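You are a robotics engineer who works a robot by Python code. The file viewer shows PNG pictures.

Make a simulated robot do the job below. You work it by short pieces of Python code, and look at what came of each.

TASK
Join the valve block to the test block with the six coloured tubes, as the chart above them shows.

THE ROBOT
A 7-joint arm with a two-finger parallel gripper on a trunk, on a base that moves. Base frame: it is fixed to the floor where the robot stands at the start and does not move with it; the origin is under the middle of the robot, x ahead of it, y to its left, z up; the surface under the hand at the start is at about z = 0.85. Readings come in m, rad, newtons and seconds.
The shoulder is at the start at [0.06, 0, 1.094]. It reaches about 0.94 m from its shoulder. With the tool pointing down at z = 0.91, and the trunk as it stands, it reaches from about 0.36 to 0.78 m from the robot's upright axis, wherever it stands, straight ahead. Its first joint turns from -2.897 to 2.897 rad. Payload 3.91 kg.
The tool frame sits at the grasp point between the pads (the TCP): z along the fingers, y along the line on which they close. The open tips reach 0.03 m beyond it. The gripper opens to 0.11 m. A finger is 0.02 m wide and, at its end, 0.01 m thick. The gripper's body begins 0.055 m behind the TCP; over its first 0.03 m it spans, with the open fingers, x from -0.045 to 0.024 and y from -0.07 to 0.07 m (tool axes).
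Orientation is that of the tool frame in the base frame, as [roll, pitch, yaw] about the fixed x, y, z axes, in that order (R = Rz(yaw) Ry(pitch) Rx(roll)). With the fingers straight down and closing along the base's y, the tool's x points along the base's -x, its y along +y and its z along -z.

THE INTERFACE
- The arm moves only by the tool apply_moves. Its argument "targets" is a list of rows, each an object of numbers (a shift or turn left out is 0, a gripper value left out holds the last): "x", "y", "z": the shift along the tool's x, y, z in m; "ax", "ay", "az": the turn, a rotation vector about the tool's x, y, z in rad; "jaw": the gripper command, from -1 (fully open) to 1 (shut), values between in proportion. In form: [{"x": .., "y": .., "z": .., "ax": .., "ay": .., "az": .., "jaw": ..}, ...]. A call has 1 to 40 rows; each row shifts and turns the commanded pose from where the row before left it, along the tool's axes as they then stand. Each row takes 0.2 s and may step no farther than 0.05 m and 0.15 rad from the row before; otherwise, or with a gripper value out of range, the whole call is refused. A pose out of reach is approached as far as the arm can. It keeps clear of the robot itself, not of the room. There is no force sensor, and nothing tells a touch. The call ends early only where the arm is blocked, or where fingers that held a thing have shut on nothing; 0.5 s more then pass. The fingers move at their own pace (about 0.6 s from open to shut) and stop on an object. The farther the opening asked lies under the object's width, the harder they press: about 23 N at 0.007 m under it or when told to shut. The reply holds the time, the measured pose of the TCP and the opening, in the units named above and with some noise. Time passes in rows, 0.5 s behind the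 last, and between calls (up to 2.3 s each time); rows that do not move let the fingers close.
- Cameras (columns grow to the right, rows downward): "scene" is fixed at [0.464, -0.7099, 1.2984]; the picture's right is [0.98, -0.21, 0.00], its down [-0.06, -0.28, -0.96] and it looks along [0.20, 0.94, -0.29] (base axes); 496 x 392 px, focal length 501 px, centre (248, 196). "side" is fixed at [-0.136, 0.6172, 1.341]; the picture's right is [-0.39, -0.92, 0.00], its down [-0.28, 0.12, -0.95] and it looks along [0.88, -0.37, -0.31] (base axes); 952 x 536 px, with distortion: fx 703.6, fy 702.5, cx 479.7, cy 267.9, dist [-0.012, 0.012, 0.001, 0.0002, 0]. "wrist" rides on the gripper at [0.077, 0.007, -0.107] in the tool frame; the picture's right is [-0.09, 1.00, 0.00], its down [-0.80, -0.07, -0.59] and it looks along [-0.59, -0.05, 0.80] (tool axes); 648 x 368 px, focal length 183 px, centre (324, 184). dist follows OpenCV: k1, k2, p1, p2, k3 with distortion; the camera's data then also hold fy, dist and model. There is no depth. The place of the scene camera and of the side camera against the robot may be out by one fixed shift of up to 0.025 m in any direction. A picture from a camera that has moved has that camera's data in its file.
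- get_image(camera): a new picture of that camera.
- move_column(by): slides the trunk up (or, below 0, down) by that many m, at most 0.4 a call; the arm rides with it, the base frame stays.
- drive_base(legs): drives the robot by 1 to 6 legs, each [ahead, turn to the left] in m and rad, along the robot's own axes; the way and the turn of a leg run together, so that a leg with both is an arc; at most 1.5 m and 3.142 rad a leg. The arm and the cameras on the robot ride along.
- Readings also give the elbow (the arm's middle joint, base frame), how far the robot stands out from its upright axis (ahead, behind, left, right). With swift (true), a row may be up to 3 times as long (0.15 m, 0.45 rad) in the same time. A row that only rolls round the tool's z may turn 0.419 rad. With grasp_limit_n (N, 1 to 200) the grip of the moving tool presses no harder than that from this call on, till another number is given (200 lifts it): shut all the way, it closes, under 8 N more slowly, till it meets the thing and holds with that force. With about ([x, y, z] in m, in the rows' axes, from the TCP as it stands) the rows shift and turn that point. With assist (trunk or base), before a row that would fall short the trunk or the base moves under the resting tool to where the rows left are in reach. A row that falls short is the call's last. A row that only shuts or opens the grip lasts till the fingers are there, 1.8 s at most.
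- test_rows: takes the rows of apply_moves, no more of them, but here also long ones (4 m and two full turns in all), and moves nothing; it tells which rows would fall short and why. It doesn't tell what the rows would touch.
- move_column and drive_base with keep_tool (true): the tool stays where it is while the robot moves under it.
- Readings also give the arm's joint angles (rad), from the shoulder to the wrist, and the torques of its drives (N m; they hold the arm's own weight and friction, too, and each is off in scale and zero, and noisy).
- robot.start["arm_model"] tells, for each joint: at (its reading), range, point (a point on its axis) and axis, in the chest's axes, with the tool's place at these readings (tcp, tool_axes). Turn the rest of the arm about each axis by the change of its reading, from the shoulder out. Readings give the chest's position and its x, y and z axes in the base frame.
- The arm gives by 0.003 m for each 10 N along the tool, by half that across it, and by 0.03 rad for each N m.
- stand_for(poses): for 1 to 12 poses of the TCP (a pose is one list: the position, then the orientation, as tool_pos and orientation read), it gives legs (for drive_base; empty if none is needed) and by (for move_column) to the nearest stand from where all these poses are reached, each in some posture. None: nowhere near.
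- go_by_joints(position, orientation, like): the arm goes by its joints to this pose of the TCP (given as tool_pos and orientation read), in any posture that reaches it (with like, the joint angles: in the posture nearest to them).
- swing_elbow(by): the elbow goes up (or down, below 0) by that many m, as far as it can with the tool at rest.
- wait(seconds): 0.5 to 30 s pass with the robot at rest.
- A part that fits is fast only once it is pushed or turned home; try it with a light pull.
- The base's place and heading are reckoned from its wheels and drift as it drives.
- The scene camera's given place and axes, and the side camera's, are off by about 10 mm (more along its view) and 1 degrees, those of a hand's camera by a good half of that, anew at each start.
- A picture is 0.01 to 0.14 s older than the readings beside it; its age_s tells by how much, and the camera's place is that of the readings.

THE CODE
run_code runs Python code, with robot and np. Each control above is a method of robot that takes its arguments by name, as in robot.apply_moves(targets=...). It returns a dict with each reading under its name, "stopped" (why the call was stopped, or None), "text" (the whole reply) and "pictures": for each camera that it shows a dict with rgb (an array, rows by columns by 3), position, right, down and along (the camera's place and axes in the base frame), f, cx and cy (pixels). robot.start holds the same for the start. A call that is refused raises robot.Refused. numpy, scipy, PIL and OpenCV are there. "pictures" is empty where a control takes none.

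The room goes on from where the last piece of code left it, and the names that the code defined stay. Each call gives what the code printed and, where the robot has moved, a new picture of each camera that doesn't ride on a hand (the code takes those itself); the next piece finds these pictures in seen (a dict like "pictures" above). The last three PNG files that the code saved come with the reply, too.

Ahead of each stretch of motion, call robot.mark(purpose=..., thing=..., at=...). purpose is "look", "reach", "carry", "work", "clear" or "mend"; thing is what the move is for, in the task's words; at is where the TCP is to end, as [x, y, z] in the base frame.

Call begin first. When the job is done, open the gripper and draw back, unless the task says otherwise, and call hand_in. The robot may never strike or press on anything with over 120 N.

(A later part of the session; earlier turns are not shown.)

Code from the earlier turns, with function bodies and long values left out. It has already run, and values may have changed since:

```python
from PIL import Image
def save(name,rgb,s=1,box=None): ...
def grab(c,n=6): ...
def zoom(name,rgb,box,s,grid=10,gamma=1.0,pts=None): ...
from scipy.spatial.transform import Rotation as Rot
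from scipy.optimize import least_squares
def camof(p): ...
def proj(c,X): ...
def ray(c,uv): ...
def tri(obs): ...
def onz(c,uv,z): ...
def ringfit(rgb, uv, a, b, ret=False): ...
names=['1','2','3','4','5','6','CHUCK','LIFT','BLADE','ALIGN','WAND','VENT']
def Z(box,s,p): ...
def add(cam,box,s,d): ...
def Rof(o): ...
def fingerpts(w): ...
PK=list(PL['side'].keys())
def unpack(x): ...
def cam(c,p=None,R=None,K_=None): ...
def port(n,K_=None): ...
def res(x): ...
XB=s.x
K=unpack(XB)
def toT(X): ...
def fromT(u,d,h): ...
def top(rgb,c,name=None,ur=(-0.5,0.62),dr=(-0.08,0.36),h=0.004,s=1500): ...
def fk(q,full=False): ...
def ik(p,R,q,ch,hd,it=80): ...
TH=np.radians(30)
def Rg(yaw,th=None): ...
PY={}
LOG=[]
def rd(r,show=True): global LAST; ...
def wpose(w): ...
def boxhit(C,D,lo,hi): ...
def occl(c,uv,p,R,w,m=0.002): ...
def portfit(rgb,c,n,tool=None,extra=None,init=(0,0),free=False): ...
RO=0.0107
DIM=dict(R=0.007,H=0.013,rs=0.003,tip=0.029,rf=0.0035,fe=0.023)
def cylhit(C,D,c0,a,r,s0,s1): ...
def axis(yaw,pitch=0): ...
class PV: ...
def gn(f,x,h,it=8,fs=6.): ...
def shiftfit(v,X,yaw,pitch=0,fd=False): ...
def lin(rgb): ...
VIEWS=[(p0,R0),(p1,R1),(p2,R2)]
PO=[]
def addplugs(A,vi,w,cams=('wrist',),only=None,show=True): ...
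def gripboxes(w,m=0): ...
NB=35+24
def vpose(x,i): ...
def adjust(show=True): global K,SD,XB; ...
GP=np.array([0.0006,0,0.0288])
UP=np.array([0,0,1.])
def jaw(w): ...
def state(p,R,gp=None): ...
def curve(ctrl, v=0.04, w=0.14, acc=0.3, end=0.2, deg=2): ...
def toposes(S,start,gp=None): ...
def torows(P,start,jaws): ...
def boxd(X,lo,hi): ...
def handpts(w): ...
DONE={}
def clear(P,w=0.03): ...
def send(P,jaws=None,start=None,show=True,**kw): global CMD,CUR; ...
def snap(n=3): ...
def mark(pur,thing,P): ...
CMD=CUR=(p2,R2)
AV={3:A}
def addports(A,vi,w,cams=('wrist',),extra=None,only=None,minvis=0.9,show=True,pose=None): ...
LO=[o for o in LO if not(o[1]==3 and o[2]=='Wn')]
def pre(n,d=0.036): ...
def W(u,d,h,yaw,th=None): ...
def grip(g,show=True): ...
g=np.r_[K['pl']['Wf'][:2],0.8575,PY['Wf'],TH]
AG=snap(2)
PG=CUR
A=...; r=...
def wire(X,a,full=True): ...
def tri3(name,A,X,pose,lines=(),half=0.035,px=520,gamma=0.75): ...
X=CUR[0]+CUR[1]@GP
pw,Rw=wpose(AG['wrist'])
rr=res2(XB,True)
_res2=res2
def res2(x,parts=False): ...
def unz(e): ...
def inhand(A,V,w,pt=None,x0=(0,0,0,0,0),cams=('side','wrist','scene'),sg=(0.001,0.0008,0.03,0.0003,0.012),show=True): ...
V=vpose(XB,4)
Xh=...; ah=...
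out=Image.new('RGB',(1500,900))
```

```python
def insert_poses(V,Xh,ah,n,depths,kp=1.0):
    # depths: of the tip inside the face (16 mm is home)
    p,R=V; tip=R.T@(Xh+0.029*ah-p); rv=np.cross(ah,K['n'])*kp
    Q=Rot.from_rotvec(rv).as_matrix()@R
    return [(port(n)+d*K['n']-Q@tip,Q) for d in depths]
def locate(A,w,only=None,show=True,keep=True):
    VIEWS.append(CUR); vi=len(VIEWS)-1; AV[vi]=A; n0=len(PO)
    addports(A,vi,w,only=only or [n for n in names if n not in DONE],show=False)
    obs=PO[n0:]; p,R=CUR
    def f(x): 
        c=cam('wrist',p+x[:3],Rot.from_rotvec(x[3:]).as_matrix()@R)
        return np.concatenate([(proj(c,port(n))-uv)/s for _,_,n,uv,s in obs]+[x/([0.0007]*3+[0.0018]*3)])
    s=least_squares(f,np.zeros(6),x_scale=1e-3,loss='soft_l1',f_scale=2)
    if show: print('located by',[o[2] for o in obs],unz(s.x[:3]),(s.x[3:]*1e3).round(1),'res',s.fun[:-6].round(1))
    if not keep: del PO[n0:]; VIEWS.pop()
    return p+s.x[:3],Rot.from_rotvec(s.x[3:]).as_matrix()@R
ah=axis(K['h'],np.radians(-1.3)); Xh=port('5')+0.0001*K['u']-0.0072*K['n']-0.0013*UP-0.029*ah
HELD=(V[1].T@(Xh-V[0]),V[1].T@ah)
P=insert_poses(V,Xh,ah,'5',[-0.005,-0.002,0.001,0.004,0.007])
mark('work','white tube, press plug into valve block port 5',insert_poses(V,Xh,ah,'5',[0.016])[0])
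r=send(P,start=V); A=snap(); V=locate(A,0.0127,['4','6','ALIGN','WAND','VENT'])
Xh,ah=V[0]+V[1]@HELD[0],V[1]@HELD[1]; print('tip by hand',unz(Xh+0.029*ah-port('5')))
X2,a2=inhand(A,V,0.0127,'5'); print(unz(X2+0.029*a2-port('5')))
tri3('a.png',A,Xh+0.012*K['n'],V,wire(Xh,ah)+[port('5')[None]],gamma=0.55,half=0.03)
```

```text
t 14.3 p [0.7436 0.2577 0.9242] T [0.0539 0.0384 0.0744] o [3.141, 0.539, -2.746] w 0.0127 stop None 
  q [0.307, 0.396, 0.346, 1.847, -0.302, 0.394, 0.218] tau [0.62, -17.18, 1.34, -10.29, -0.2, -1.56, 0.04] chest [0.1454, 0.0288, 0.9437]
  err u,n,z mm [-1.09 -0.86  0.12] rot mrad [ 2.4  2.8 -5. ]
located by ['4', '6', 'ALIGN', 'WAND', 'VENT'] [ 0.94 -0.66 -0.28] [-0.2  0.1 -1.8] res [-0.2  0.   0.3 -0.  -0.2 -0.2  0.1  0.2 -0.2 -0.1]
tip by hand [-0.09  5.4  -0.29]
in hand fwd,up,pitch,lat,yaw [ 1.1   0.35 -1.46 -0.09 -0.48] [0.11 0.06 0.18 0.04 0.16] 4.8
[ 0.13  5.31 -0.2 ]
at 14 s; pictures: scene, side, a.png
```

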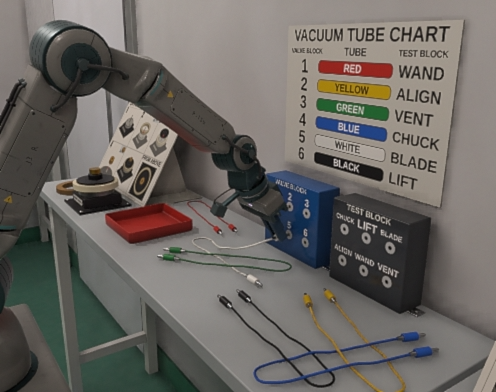

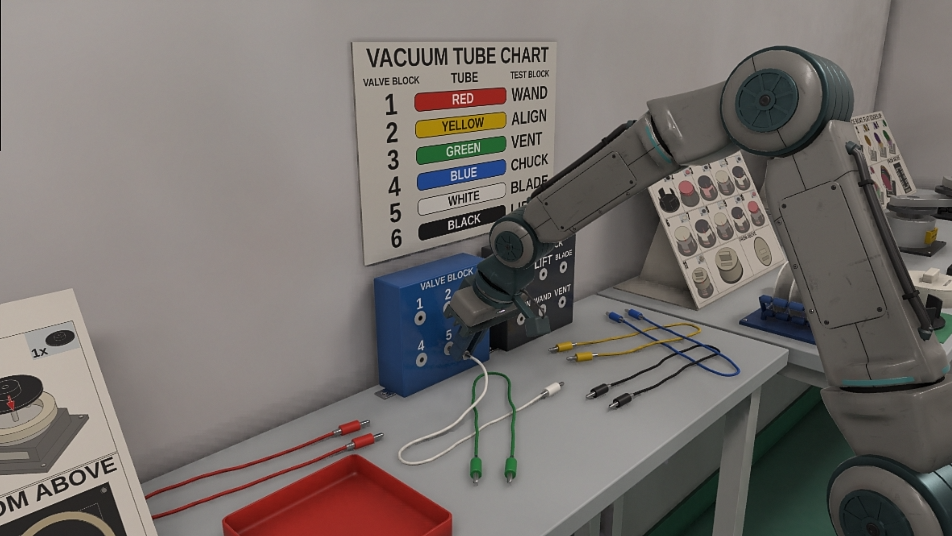

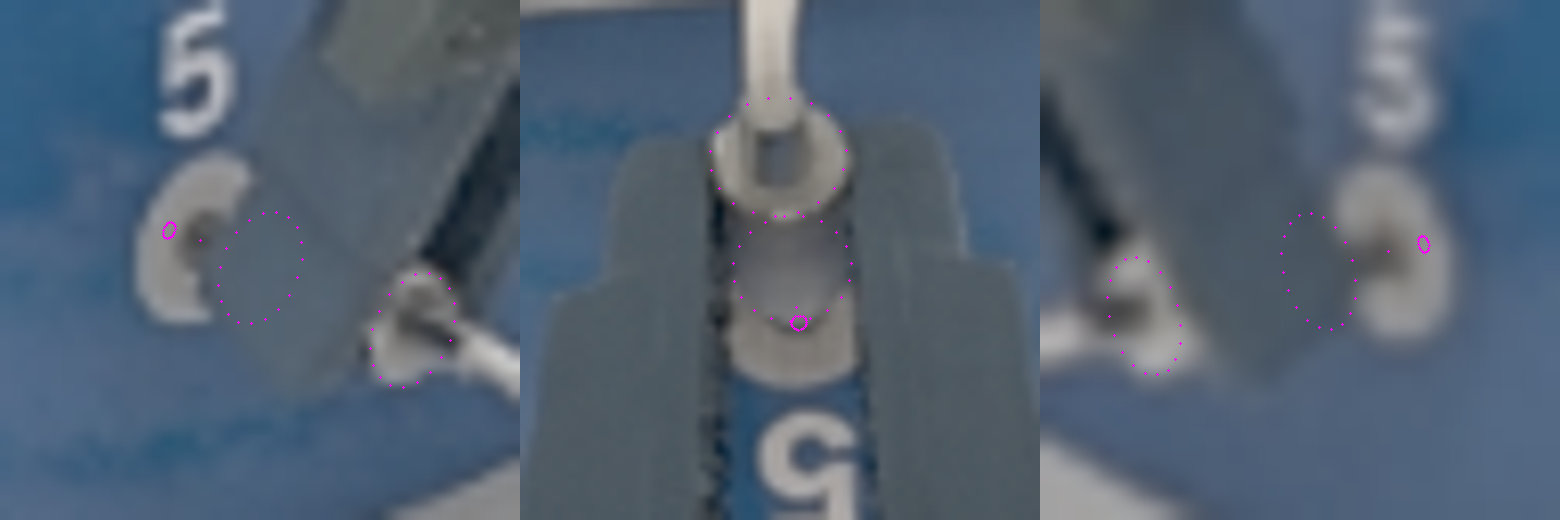

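```python
def along(ds,jaws=None,**kw):
    p,R=CMD; return send([(p+d*K['n'],R) for d in ds],jaws,**kw)
def status(n,only=None,name='a.png',fit=True,keep=False):
    global A,V
    A=snap(2); V=locate(A,LAST['width'],only or [k for k in names if k not in DONE and k!=n],keep=keep)
    Xh,ah=V[0]+V[1]@HELD[0],V[1]@HELD[1]; print('tip by hand',unz(Xh+0.029*ah-port(n)))
    if fit:
        X2,a2=inhand(A,V,LAST['width'],n); print('tip by fit',unz(X2+0.029*a2-port(n)))
    if name: tri3(name,A,port(n)-0.013*K['n'],V,wire(Xh,ah)+[port(n)[None]],gamma=0.55,half=0.03)
    return unz(Xh+0.029*ah-port(n))
r=along([0.003,0.007,0.010,0.012]); status('5')
```

```text
t 15.4 p [0.7534 0.2607 0.924 ] T [0.0549 0.0282 0.0742] o [3.141, 0.53, -2.747] w 0.0127 stop None 
  q [0.298, 0.422, 0.344, 1.805, -0.304, 0.419, 0.216] tau [0.65, -17.68, 0.41, -12.6, -0.43, -2.73, 0.1] chest [0.1443, 0.0268, 0.944]
  err u,n,z mm [-0.12 -2.66 -0.08] rot mrad [ 2.9 11.8 -4.1]
located by ['4', '6', 'CHUCK', 'LIFT', 'BLADE', 'ALIGN', 'WAND', 'VENT'] [-0.04 -0.9   0.12] [ 0.  -1.  -0.9] res [ 0.  -0.1  0.4  0.  -0.3 -0.3 -0.2 -0.2 -0.2  0.  -0.3  0.1  0.4  0.3  0.1  0.1]
tip by hand [-0.08 15.16 -0.43]
in hand fwd,up,pitch,lat,yaw [ 0.91  0.72  0.3  -0.08 -0.03] [0.1  0.1  0.37 0.05 0.22] 4.7
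tip by fit [-0.11 14.88  0.92]
at 15 s; pictures: scene, side, a.png
```

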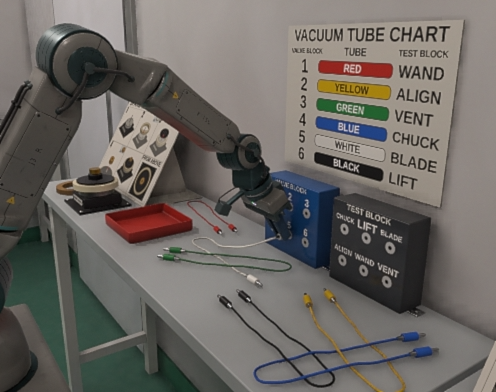

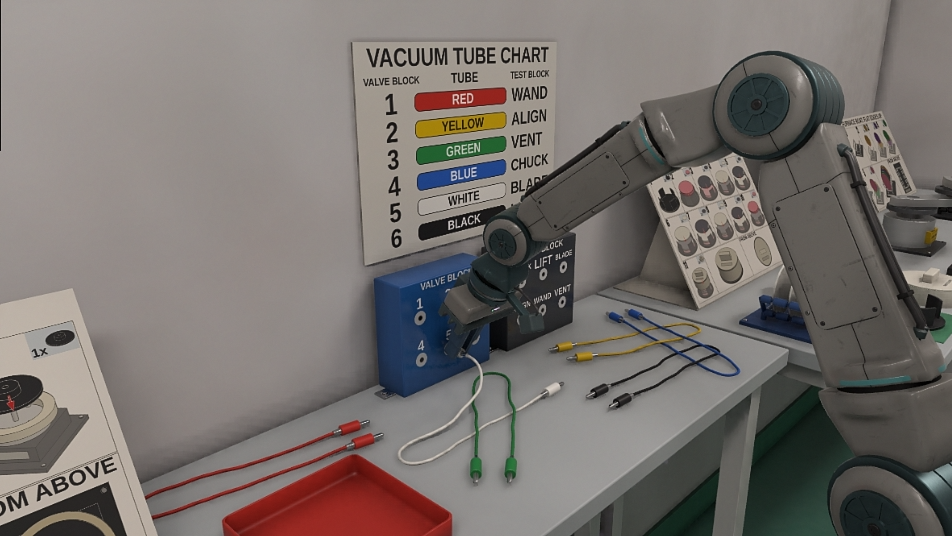

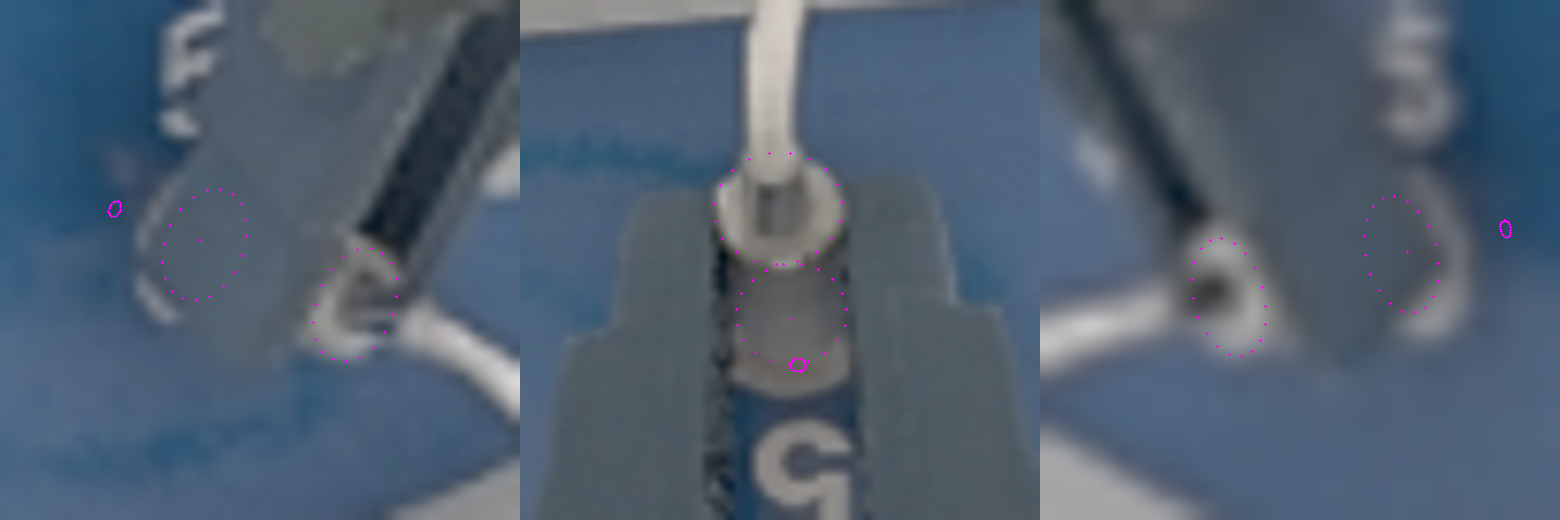

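```python
r=along([0.0015,0.003]); status('5')
```

```text
t 16.0 p [0.7546 0.2611 0.9251] T [0.055  0.0269 0.0753] o [3.142, 0.53, -2.748] w 0.0127 stop None 
  q [0.295, 0.428, 0.34, 1.798, -0.305, 0.424, 0.218] tau [0.19, -18.38, 1.1, -13.24, -0.36, -3.33, 0.06] chest [0.1441, 0.0266, 0.944]
  err u,n,z mm [-0.03 -4.4   1.02] rot mrad [ 4.4 11.8 -3.3]
located by ['4', '6', 'CHUCK', 'LIFT', 'BLADE', 'ALIGN', 'WAND', 'VENT'] [-0.18 -0.67 -0.96] [ 0.2 -0.4 -0.3] res [-0.1 -0.2  0.4 -0.  -0.2 -0.3 -0.1 -0.1 -0.1 -0.  -0.4 -0.1  0.4  0.4  0.   0.1]
tip by hand [-0.08 16.65 -0.44]
in hand fwd,up,pitch,lat,yaw [ 0.8   0.83  0.52 -0.08 -0.26] [0.07 0.09 0.39 0.05 0.21] 4.5
tip by fit [ 0.01 16.25  1.13]
at 16 s; pictures: scene, side, a.png
```

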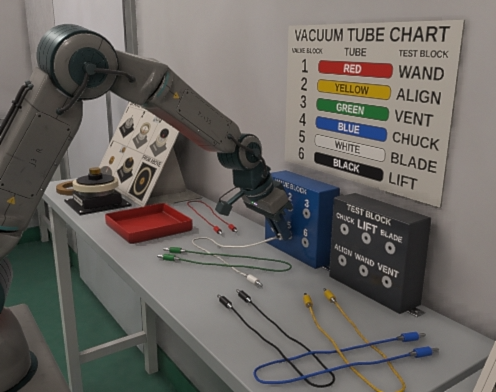

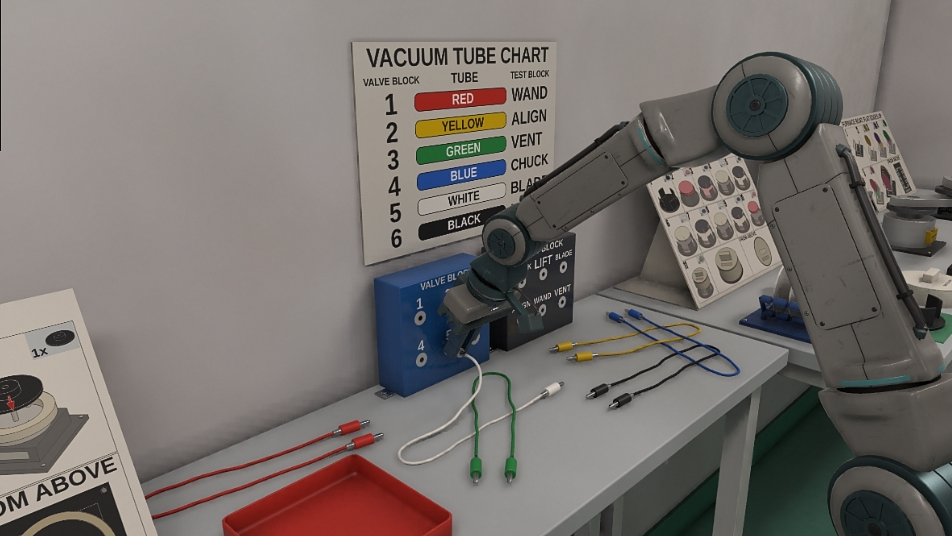

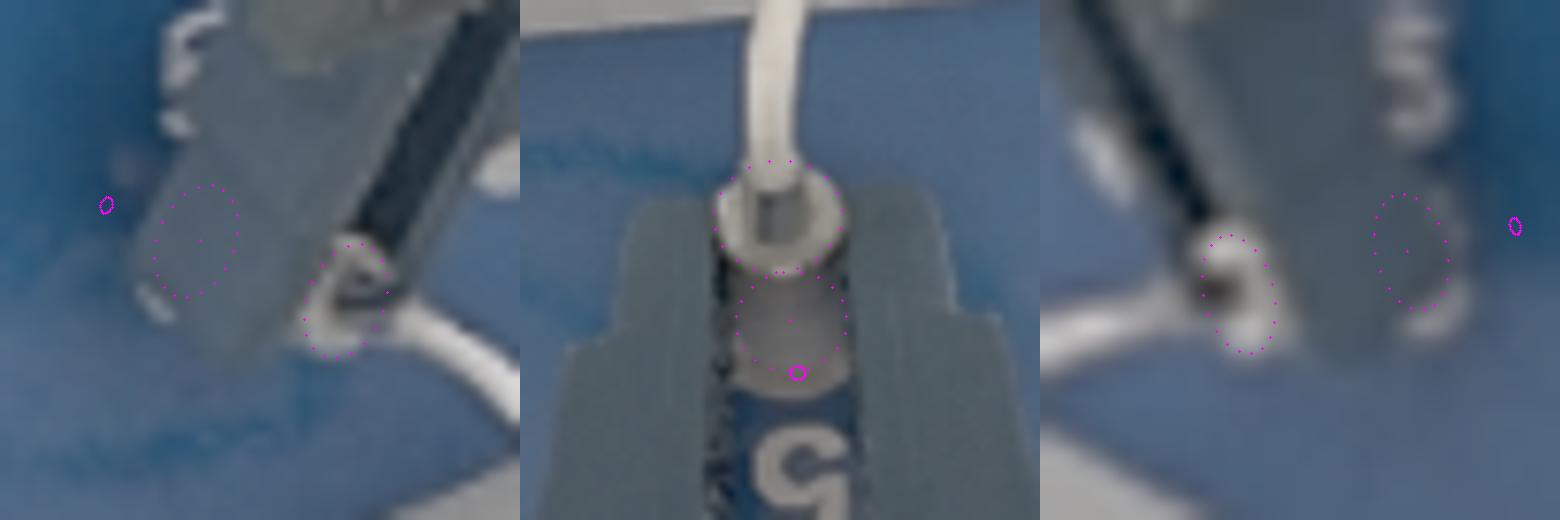

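```python
r=along([0.0015,0.003]); status('5')
```

```text
t 16.5 p [0.7547 0.2611 0.9253] T [0.055  0.0268 0.0755] o [3.141, 0.525, -2.747] w 0.0127 stop None 
  q [0.295, 0.431, 0.342, 1.789, -0.304, 0.433, 0.215] tau [0.72, -18.22, 1.69, -15.9, -0.44, -4.86, 0.07] chest [0.1438, 0.0276, 0.9426]
  err u,n,z mm [ 0.01 -7.31  1.22] rot mrad [ 2.9 16.8 -4.1]
located by ['4', '6', 'CHUCK', 'LIFT', 'BLADE', 'ALIGN', 'WAND', 'VENT'] [-0.18 -0.65 -0.97] [-0.5 -0.7 -1. ] res [-0.2 -0.2  0.5 -0.1 -0.1 -0.3 -0.1 -0.1 -0.3  0.  -0.2 -0.1  0.4  0.4 -0.1  0.1]
tip by hand [-0.08 16.63 -0.48]
in hand fwd,up,pitch,lat,yaw [ 0.96  0.75  0.58 -0.02  0.08] [0.08 0.1  0.39 0.06 0.22] 4.6
tip by fit [-0.22 16.39  1.05]
at 16 s; pictures: scene, side, a.png
```

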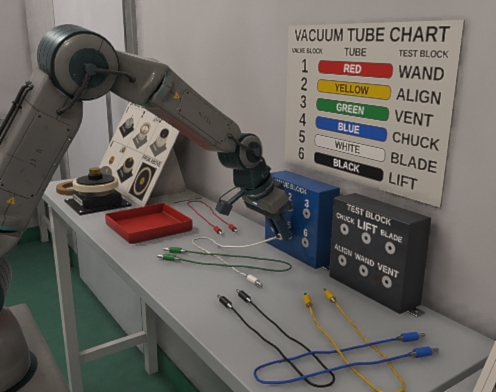

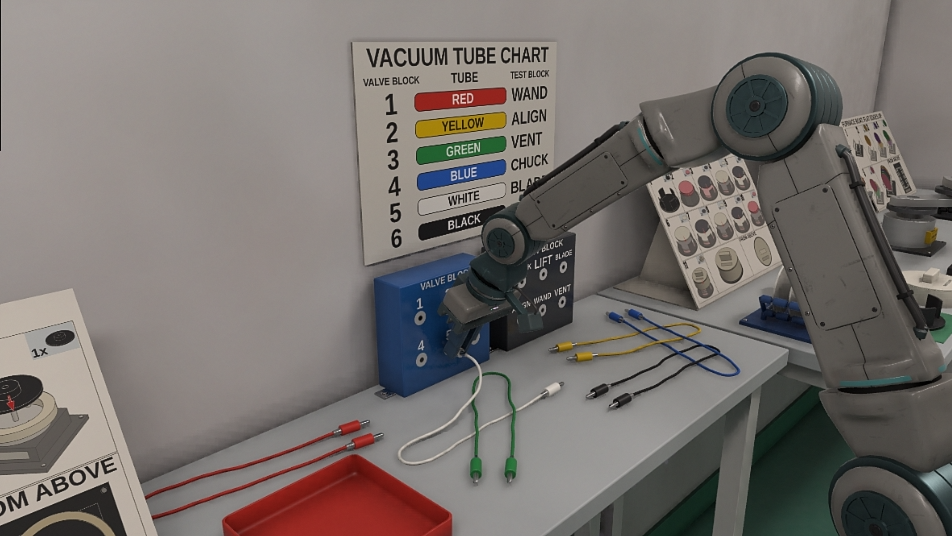

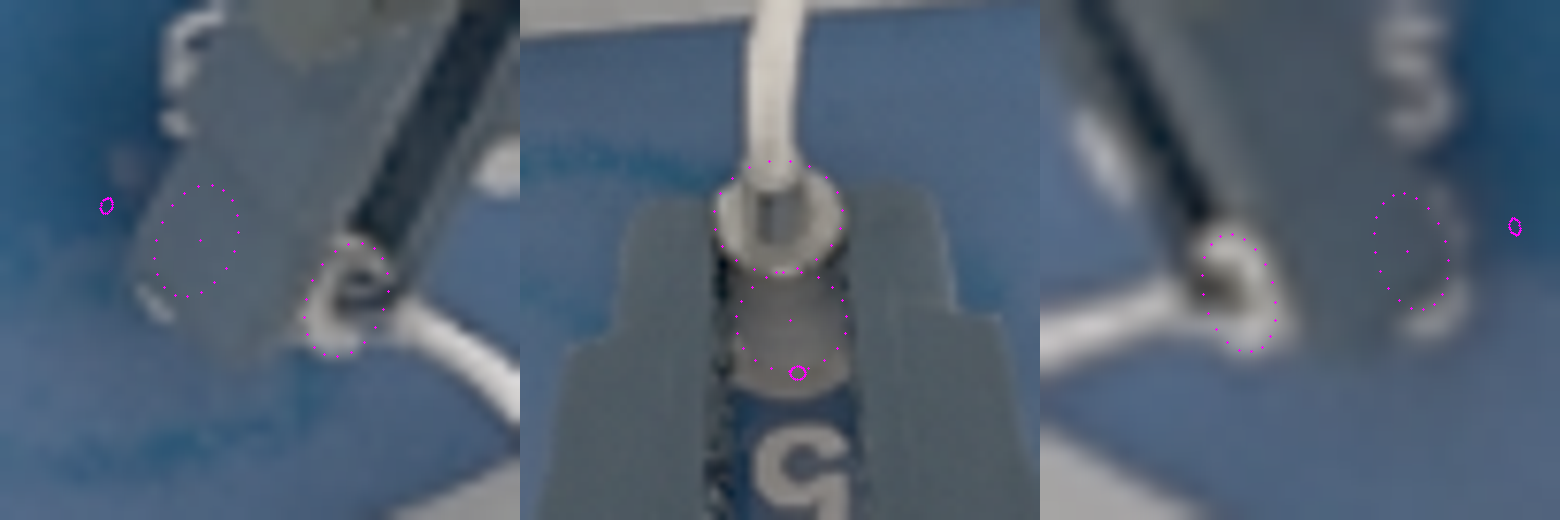

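```python
mark('work','white tube, light pull on the plug in port 5',V)
r=along([-0.005,-0.009,-0.0102]); status('5')
```

```text
t 17.1 p [0.7543 0.261  0.9246] T [0.055  0.0272 0.0748] o [3.139, 0.541, -2.75] w 0.0127 stop None 
  q [0.295, 0.419, 0.339, 1.813, -0.307, 0.403, 0.22] tau [0.39, -18.51, 0.89, -8.61, -0.18, -0.64, 0.12] chest [0.1444, 0.0283, 0.9437]
  err u,n,z mm [-0.05  2.48  0.52] rot mrad [ 2.4  0.8 -1.6]
located by ['4', '6', 'CHUCK', 'LIFT', 'BLADE', 'ALIGN', 'WAND', 'VENT'] [-0.12 -0.58 -0.87] [-1.4 -0.8  0.5] res [-0.1 -0.5  0.4 -0.1 -0.2 -0.2 -0.  -0.2 -0.1 -0.  -0.5  0.2  0.4  0.3 -0.   0.1]
tip by hand [-0.08 16.69 -0.37]
in hand fwd,up,pitch,lat,yaw [ 0.59  0.99  0.63 -0.01 -0.13] [0.09 0.08 0.38 0.05 0.21] 4.5
tip by fit [-0.13 16.07  1.41]
at 17 s; pictures: scene, side, a.png
```

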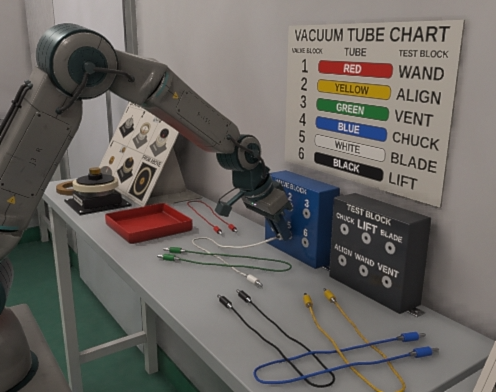

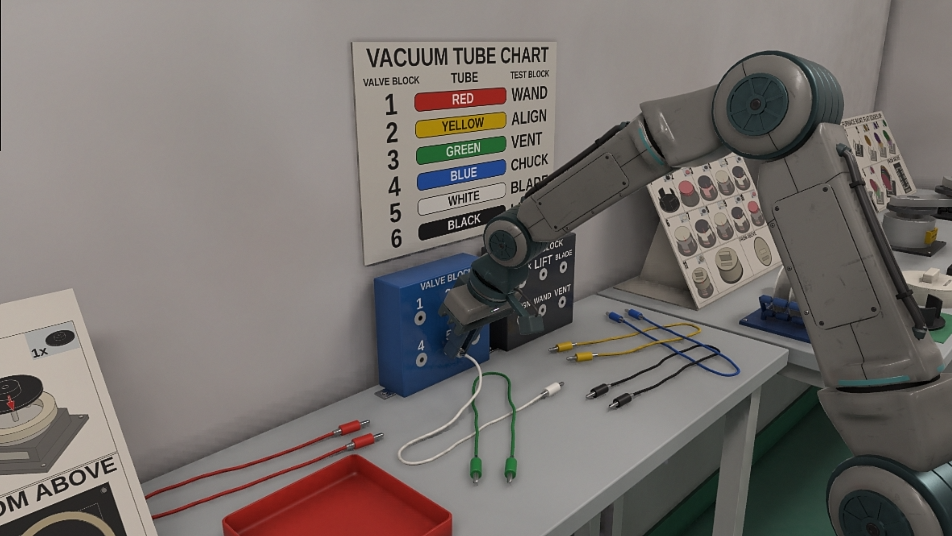

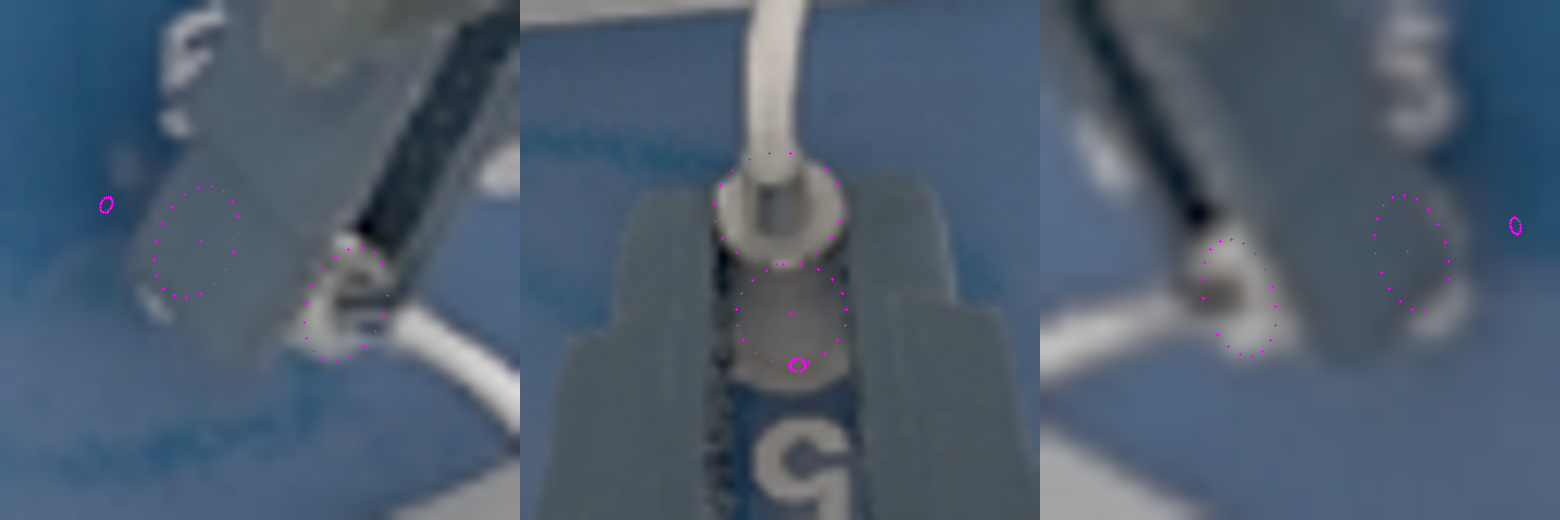

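```python
r=along([-0.001,-0.002]); status('5',name=None)
```

```text
t 17.7 p [0.7531 0.2611 0.9228] T [0.0544 0.0283 0.073 ] o [3.138, 0.548, -2.749] w 0.0127 stop None 
  q [0.293, 0.415, 0.335, 1.819, -0.309, 0.391, 0.223] tau [0.44, -18.56, 0.7, -5.88, -0.08, 0.62, 0.04] chest [0.1447, 0.0284, 0.9437]
  err u,n,z mm [-0.6   3.41 -1.28] rot mrad [ 0.9 -6.2 -2.4]
located by ['4', '6', 'CHUCK', 'LIFT', 'BLADE', 'ALIGN', 'WAND', 'VENT'] [0.41 0.18 0.7 ] [-2.2 -1.2 -1.1] res [-0.4 -0.2  0.6  0.1  0.  -0.2  0.  -0.1 -0.2 -0.  -0.3  0.3  0.4  0.3 -0.3  0. ]
tip by hand [-0.1  16.56 -0.29]
in hand fwd,up,pitch,lat,yaw [ 0.74  0.91  0.18 -0.03 -0.16] [0.08 0.11 0.42 0.05 0.21] 4.5
tip by fit [-0.11 16.08  1.19]
at 18 s; pictures: scene, side
```

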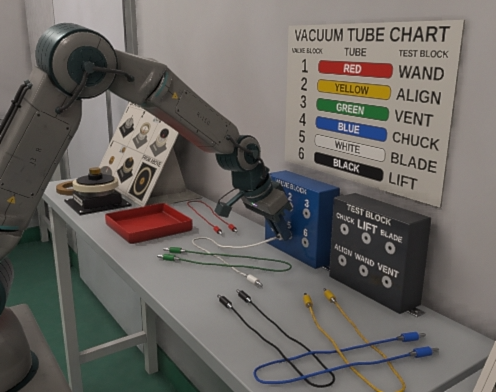

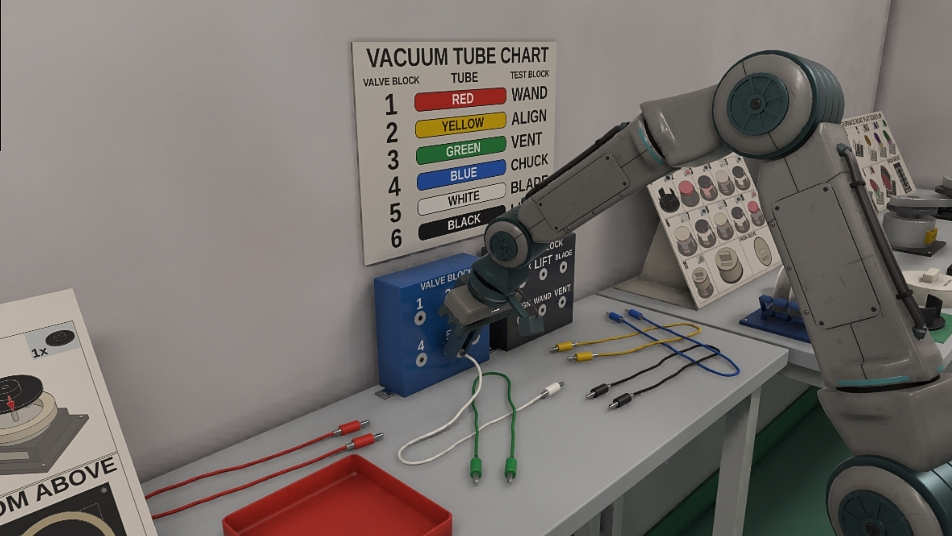

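```python
DONE['5']='W'
def boxlines(lo,hi):
    out=[]
    for ax in range(3):
        o=[i for i in range(3) if i!=ax]
        for a in (lo,hi):
            for b in (lo,hi):
                L=np.zeros((15,3));L[:,ax]=np.linspace(lo[ax],hi[ax],15);L[:,o[0]]=a[o[0]];L[:,o[1]]=b[o[1]];out.append(L)
    return np.concatenate(out)
V3=vpose(XB,3)
L=[V3[0]+boxlines(np.array(lo),np.array(hi))@V3[1].T for lo,hi in [([-.024,-.062,-.105],[.024,.062,-.055]),([-.045,-.04,-.095],[-.024,.04,-.057])]]
zoom('a.png',AV[3]['scene']['rgb'],(205,150,305,270),8,0,gamma=0.6,pts=proj(K['scene'],np.concatenate(L))[::2])
def plugpose(A,V,w,X,yaw,cams=('side','scene','wrist'),show=True,free=False):
    X=np.array([X[0],X[1],ZP if len(X)<3 or not free else X[2]]); vs=[];used=[]
    for c in cams:
        v=PV(lin(A[c]['rgb']),cam(c,*V),X,axis(yaw),(V[0],V[1],w),ss=3)
        if v.good and v.fing<0.3 and v.area>15: vs.append(v);used.append(c)
    g=(lambda x:(np.array([x[0],x[1],x[3]]),axis(x[2],x[4]))) if free else (lambda x:(np.array([x[0],x[1],ZP]),axis(x[2])))
    x=np.r_[X[:2],yaw,X[2],0][:5 if free else 3]
    for i in range(3):
        x,rms,sg=gn(lambda x:np.concatenate([v.res(*g(x)) for v in vs]),x,np.array([3e-4,3e-4,0.02,3e-4,0.02])[:len(x)],6)
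        for v in vs: v.setmask(*g(x))
    if show: print('plug',used,'T',toT(g(x)[0]),'moved',unz(g(x)[0]-X),'yaw',np.degrees(x[2]).round(1),'pitch',np.degrees(x[4:]).round(1),'rms',round(rms,1))
    return g(x)[0],x[2]
ZP=K['zt']+K['hp']
PX={k:K['pl'][k].copy() for k in PK}
for k in ['Yf','Yn','Wn']: PX[k],PY[k]=plugpose(A,V,0.0127,PX[k],PY[k],('side','scene'))
def G(k,up=0,th=None): return np.r_[PX[k][:2],0.8572+up,PY[k],TH if th is None else th]
s0=state(*CMD); s1=s0+np.r_[-0.018*K['n']+0.026*UP,0,0]
S=curve([s1,W(0.15,0.075,0.085,0.9),G('Yf',0.06),G('Yf',0.022)]); P=toposes(S,CMD); clear(P); clear(toposes([G('Yf')],CMD))
```

```text
plug ['side', 'scene'] T [0.2559 0.0627 0.0064] moved [0.33 0.01 0.  ] yaw 92.8 pitch [] rms 6.5
plug ['side', 'scene'] T [0.2472 0.1093 0.0064] moved [ 0.52 -0.01  0.  ] yaw 82.5 pitch [] rms 5.8
plug ['side', 'scene'] T [0.1223 0.143  0.0064] moved [-0.2  -0.12  0.  ] yaw -66.3 pitch [] rms 8.0
13 rows; clear {'block': (0.0112, 12), '5': (0.0152, 0), 'table': (0.0239, 12)} qend [ 0.56  0.73  0.    1.29  0.53  1.29 -1.99] qmax [0.56 0.73 0.05 1.87 0.61 1.3  1.99 0.  ]
1 rows; clear {'block': (0.0112, 0), 'table': (0.0019, 0)} qend [ 0.67  0.76  0.18  1.32  0.42  1.21 -1.94] qmax [0.67 0.76 0.18 1.32 0.42 1.21 1.94 0.  ]
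at 18 s; pictures: a.png
```

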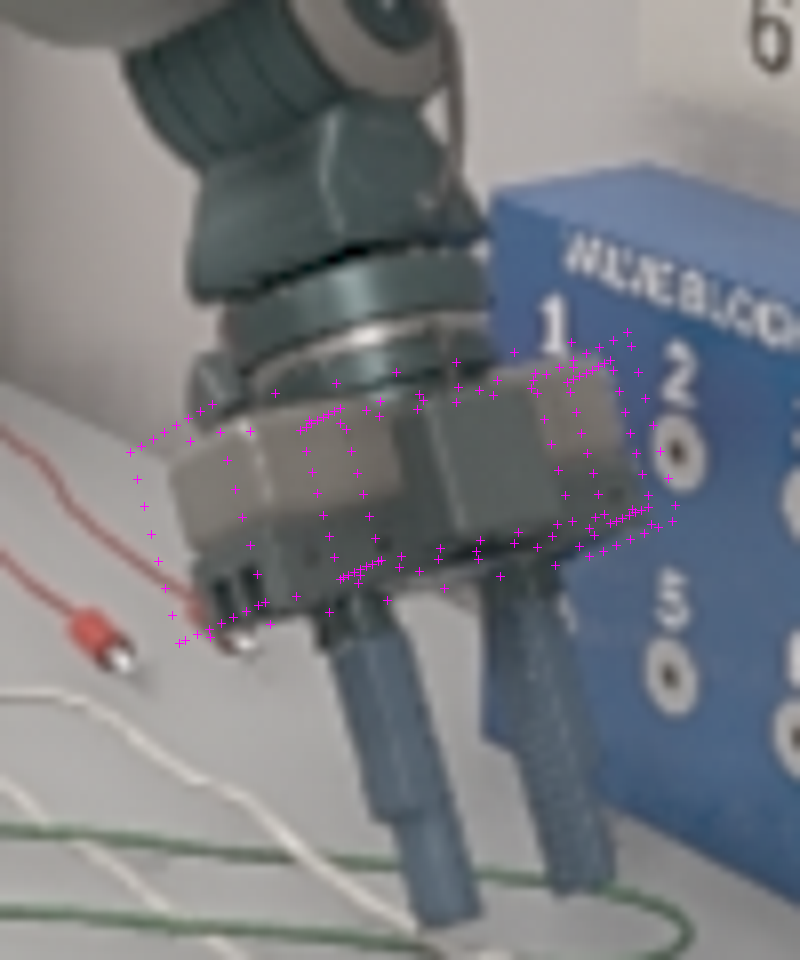

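```python
def release(thing,back=0.018,up=0.026,w=0.03):
    s0=state(*CMD); s1=s0+np.r_[-back*K['n']+up*UP,0,0]
    P=toposes(curve([s0,s1],acc=0.25,end=0.4),CMD); mark('clear',thing,P[-1])
    return send([CMD]+P,jaw(w),show=False)
def where(A,w,plugs=(),ports=None,show=True):
    p,R=CUR; L=lin(A['wrist']['rgb']); c=cam('wrist',p,R); obs=[]
    for n in (ports if ports is not None else [n for n in names if n not in DONE]):
        d=port(n)-c['C']
        if d@K['n']/np.linalg.norm(d)<0.3: continue
        o=portfit(L,c,n,(p,R,w))
        if o and o['vis']>=0.9 and o['co'][1]>o['co'][0]*2.5+5 and np.abs(o['d']).max()<8:
            obs.append((n,port(n),o['uv'],max(0.15,0.015*np.linalg.norm(proj(c,port(n)+UP*RO)-proj(c,port(n))))))
    for k in plugs:
        v=PV(L,c,PX[k],axis(PY[k]),(p,R,w),ss=3)
        if v.good and v.fing<0.1 and v.area>10: obs.append((k,PX[k],shiftfit(v,PX[k],PY[k],fd=True)[0],0.4))
    def f(x):
        c=cam('wrist',p+x[:3],Rot.from_rotvec(x[3:]).as_matrix()@R)
        return np.concatenate([(proj(c,X)-uv)/s for _,X,uv,s in obs]+[x/([0.0007]*3+[0.0018]*3)])
    s=least_squares(f,np.zeros(6),x_scale=1e-3,loss='soft_l1',f_scale=2)
    V=p+s.x[:3],Rot.from_rotvec(s.x[3:]).as_matrix()@R
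    if show: print('located by',[o[0] for o in obs],unz(s.x[:3]),(s.x[3:]*1e3).round(1),'res',s.fun[:-6].round(1),'V-CMD',unz(V[0]-CMD[0]))
    return V
def overview(A,name='b.png',V=None):
    a=top(A['side']['rgb'],K['side'],ur=(-0.3,0.55),dr=(-0.02,0.34),s=1500);b=top(A['scene']['rgb'],K['scene'],ur=(-0.3,0.55),dr=(-0.02,0.34),s=1500)
    o=Image.new('RGB',(a.width,2*a.height));o.paste(a,(0,0));o.paste(b,(0,a.height));o.save(name)
def seated(A,n,cams=('side','scene')):
    X=port(n)-0.013*K['n']; out=[]
    for c in cams:
        v=PV(lin(A[c]['rgb']),cam(c,*CUR),X,K['n'],(CUR[0],CUR[1],LAST['width']),n)
        if v.good and v.fing<0.2:
            dim=lambda x:dict(DIM,tip=max(0.0135,0.013-x[0]))
            x,rms,sg=gn(lambda x:v.res(X+x[0]*K['n']+x[1]*UP,K['n'],dim(x)),[0,0],np.array([2e-4,2e-4])); out.append((c,(x*1e3).round(1).tolist()))
    print('seat',n,DONE.get(n),out)
CMD=(CMD[0]+0.0016*K['n'],CMD[1])
release('white tube, plug in port 5')
S=curve([state(*CMD),W(0.15,0.075,0.085,0.9),G('Yf',0.06),G('Yf',0.022)]); P=toposes(S,CMD)
mark('reach','yellow tube, first plug',toposes([G('Yf')],CMD)[0]); r=send(P)
A=snap(); V=where(A,0.03,['Yf','Yn']); print('off',unz(state(*V)[:3]-G('Yf',0.022)[:3])); seated(A,'5')
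zoom('a.png',A['wrist']['rgb'],(60,0,560,260),3,40,gamma=0.75,pts=[proj(cam('wrist',*V),PX[k]) for k in ['Yf','Yn']])
tri3('b.png',A,port('5')-0.013*K['n'],V)
```

```text
err u,n,z mm [ 0.78 -1.48  1.22] rot mrad [ 5.2 -4.2 -2.3]
t 22.3 p [0.7959 0.0467 0.9057] T [0.2689 0.0707 0.0559] o [-3.131, 0.524, -1.521] w 0.0297 stop None 
  q [1.079, 0.922, 0.969, 1.314, -0.208, 1.194, -1.511] tau [-0.06, -21.45, 5.95, -6.1, 0.47, -0.21, 0.11] chest [0.1439, 0.0279, 0.944]
  err u,n,z mm [-0.12 -3.37  1.26] rot mrad [10.5 -0.4 -0.2]
located by ['WAND', 'VENT', 'Yf', 'Yn'] [ 0.34  1.23 -0.12] [ 0.  -1.1  0.3] res [ 0.6  0.4 -0.1 -0.1 -1.5 -0.5 -0.5 -0.2] V-CMD [ 0.21 -2.15  1.13]
off [ 0.31 -1.84  1.14]
seat 5 W [('side', [0.2, -0.5]), ('scene', [0.3, -0.1])]
at 22 s; pictures: scene, side, a.png, b.png
```

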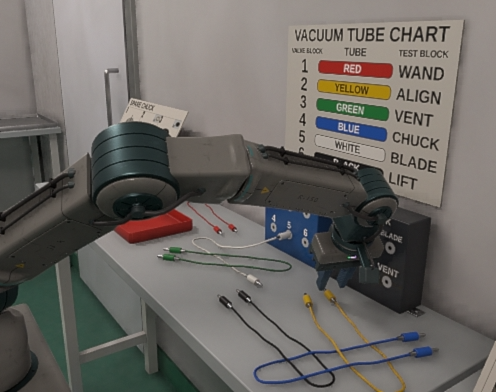

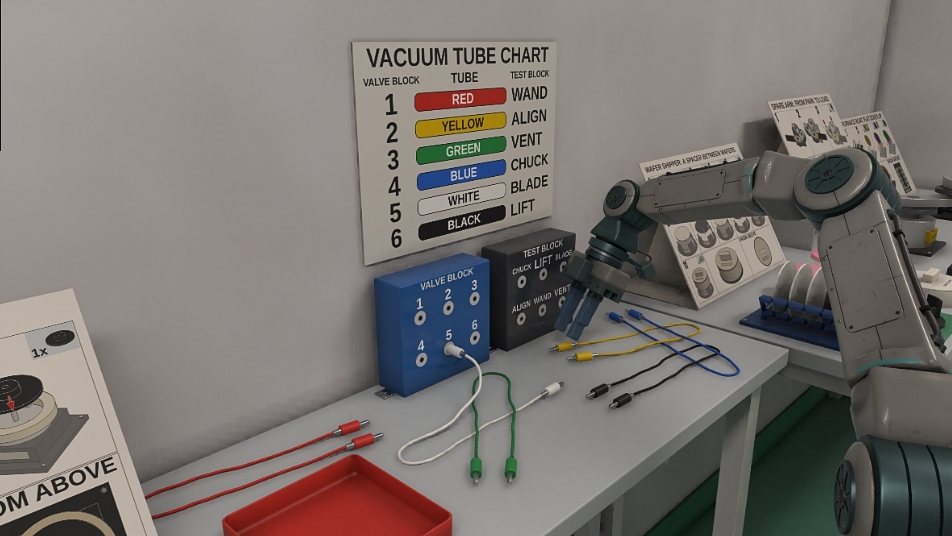

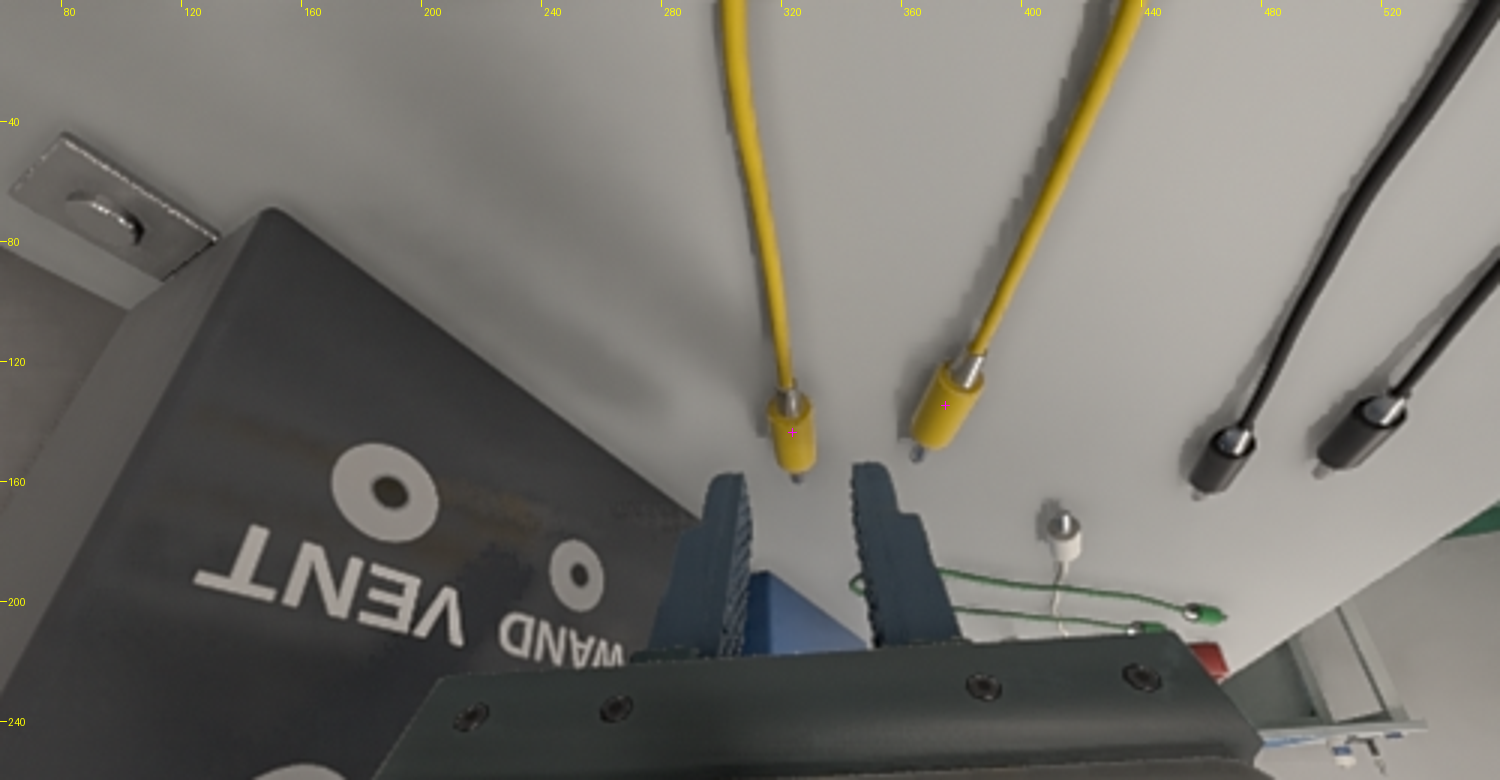

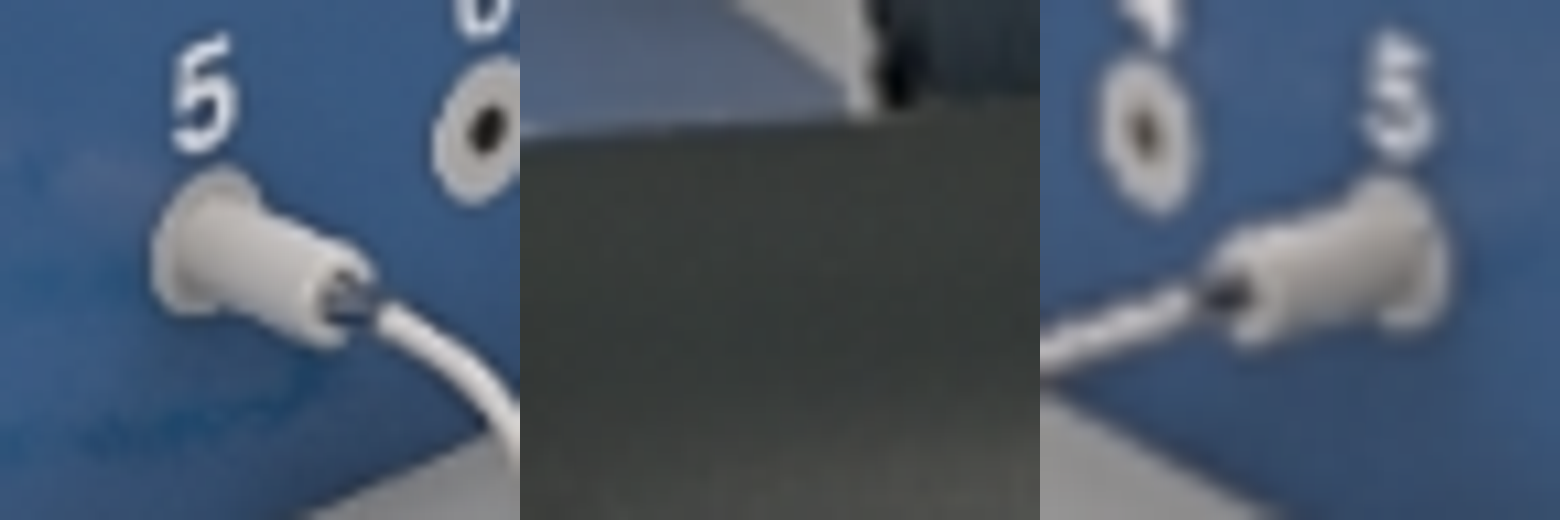

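```python
def handpts(w):
    B=gripboxes(w)[:4]+[(np.array([-.024,-.059,-.103]),np.array([.024,.059,-.055])),(np.array([-.045,-.02,-.095]),np.array([-.024,.02,-.057])),(np.array([.072,-.012,-.14]),np.array([.108,.024,-.104]))]
    out=[]
    for lo,hi in B:
        g=np.stack(np.meshgrid(*[np.linspace(a,b,int((b-a)/0.008)+2) for a,b in zip(lo,hi)]),-1).reshape(-1,3); out.append(g[boxd(g,lo,hi)>-1e-6])
    an=np.linspace(0,6.28,16); out+=[np.stack([.045*np.cos(an),.045*np.sin(an),an*0+z],-1) for z in np.linspace(-.25,-.11,8)]
    return np.concatenate(out)
def blend(V,k=0.8):
    global CMD
    CMD=(CMD[0]+k*(V[0]-CMD[0]),CMD[1]@Rot.from_rotvec(k*Rot.from_matrix(CMD[1].T@V[1]).as_rotvec()).as_matrix())
def take(k,plugs=(),g=None):
    global AG,VG,X0
    blend(V); g=G(k) if g is None else g
    r=grip(g); AG=snap(2); VG=where(AG,r['width'],plugs)
    d=PX[k]-state(*VG)[:3]; X0=(float(d@axis(PY[k])),float(d[2]),float(TH-state(*VG)[4]),0,0); print('grasp offset',np.array(X0[:3])*[1e3,1e3,57.3])
    return 0.0115<r['width']<0.0142
def aim(n,name='a.png',only=None,cams=('side','wrist','scene'),sg=(0.001,0.0008,0.03,0.0003,0.012)):
    global A,V,EST
    A=snap(); V=locate(A,LAST['width'],only or [k for k in names if k not in DONE and k!=n]); print('V-CMD',unz(V[0]-CMD[0])); EST={}
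    for cs in [(c,) for c in cams]+[tuple(cams)]:
        Xh,ah=inhand(A,V,LAST['width'],n,x0=X0,cams=cs,sg=sg); EST[cs[0] if len(cs)==1 else 'all']=(Xh,ah); print('   ',cs,'tip-port',unz(Xh+0.029*ah-port(n)),'pitch',np.degrees(ah[2]).round(1))
    a=tri3(None,A,Xh+0.012*K['n'],V,wire(Xh,ah)+[port(n)[None]],gamma=0.55,half=0.03,px=420);b=tri3(None,A,Xh+0.012*K['n'],V,gamma=0.55,half=0.03,px=420)
    o=Image.new('RGB',(1260,840));o.paste(a,(0,0));o.paste(b,(0,420));o.save(name)
def carry(n,thing,via,lift=0.04,**kw):
    s0=state(*CMD); S=curve([s0,s0+[0,0,lift,0,0]]+via+[pre(n)],**kw); P=toposes(S,CMD); clear(P,0.014)
    mark('carry',thing,toposes([pre(n,0.013)],CMD)[0]); return send(P)
if take('Yf',['Yn']):
    carry('ALIGN','yellow tube, first plug to test block port ALIGN',[pre('ALIGN',0.055)]); aim('ALIGN')
```

```text
t 23.8 p [0.7989 0.048  0.8815] T [0.2688 0.0675 0.0317] o [3.137, 0.515, -1.519] w 0.0128 stop None 
  q [1.063, 0.953, 0.946, 1.319, -0.223, 1.173, -1.522] tau [0.38, -21.75, 6.37, -6.11, 0.47, -0.11, 0.1] chest [0.1439, 0.0278, 0.944]
  err u,n,z mm [-0.18 -0.1  -0.94] rot mrad [-5.7  8.6 -1.9]
located by ['VENT', 'Yn'] [ 0.28 -0.25  0.53] [-0.4 -0.8  0.4] res [-0.1  0.4  0.2 -0.7] V-CMD [ 0.1  -0.35 -0.41]
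grasp offset [ 0.4437 -0.4887  0.5181]
12 rows; clear {'block': (0.0146, 0), 'table': (0.0135, 0)} qend [ 0.36  0.44 -0.01  1.75  0.4   0.5  -0.68] qmax [0.58 0.74 0.05 1.77 0.63 1.25 1.97 0.  ]
t 26.8 p [0.7963 0.1001 0.9251] T [0.2197 0.05   0.0753] o [-3.139, 0.517, -2.746] w 0.0128 stop None 
  q [0.731, 0.473, 0.483, 1.752, -0.093, 0.471, -0.284] tau [-0.33, -17.24, 1.65, -8.31, -0.01, -0.73, 0.13] chest [0.1448, 0.0277, 0.9434]
  err u,n,z mm [-0.26 -0.08  0.7 ] rot mrad [ 1.   6.6 -2.8]
located by ['1', '2', '4', '6', 'WAND', 'VENT'] [ 0.04 -0.78 -0.73] [-1.1 -1.4  0.6] res [ 0.7 -0.3  0.2 -0.4 -0.5  0.2 -0.1  0.1 -0.2  0.1  0.  -0.1]
V-CMD [-0.22 -0.86 -0.03]
in hand fwd,up,pitch,lat,yaw [ 1.64 -0.59 -0.13  0.11 -0.33] [0.25 0.2  0.44 0.24 0.48] 3.9
    ('side',) tip-port [-0.18 -6.37 -0.94] pitch -0.5
in hand fwd,up,pitch,lat,yaw [ 1.85 -0.95 -0.66 -0.12 -0.2 ] [0.21 0.13 0.21 0.05 0.2 ] 3.8
    ('wrist',) tip-port [-0.02 -6.17 -1.57] pitch -1.0
in hand fwd,up,pitch,lat,yaw [ 1.32 -0.72 -0.2  -0.2   0.06] [0.18 0.15 0.33 0.13 0.28] 2.7
    ('scene',) tip-port [-0.07 -6.69 -1.1 ] pitch -0.5
in hand fwd,up,pitch,lat,yaw [ 1.69 -0.82 -0.74 -0.09 -0.2 ] [0.1  0.06 0.17 0.05 0.19] 3.7
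    ('side', 'wrist', 'scene') tip-port [-0.04 -6.33 -1.48] pitch -1.1
at 27 s; pictures: scene, side, a.png
```

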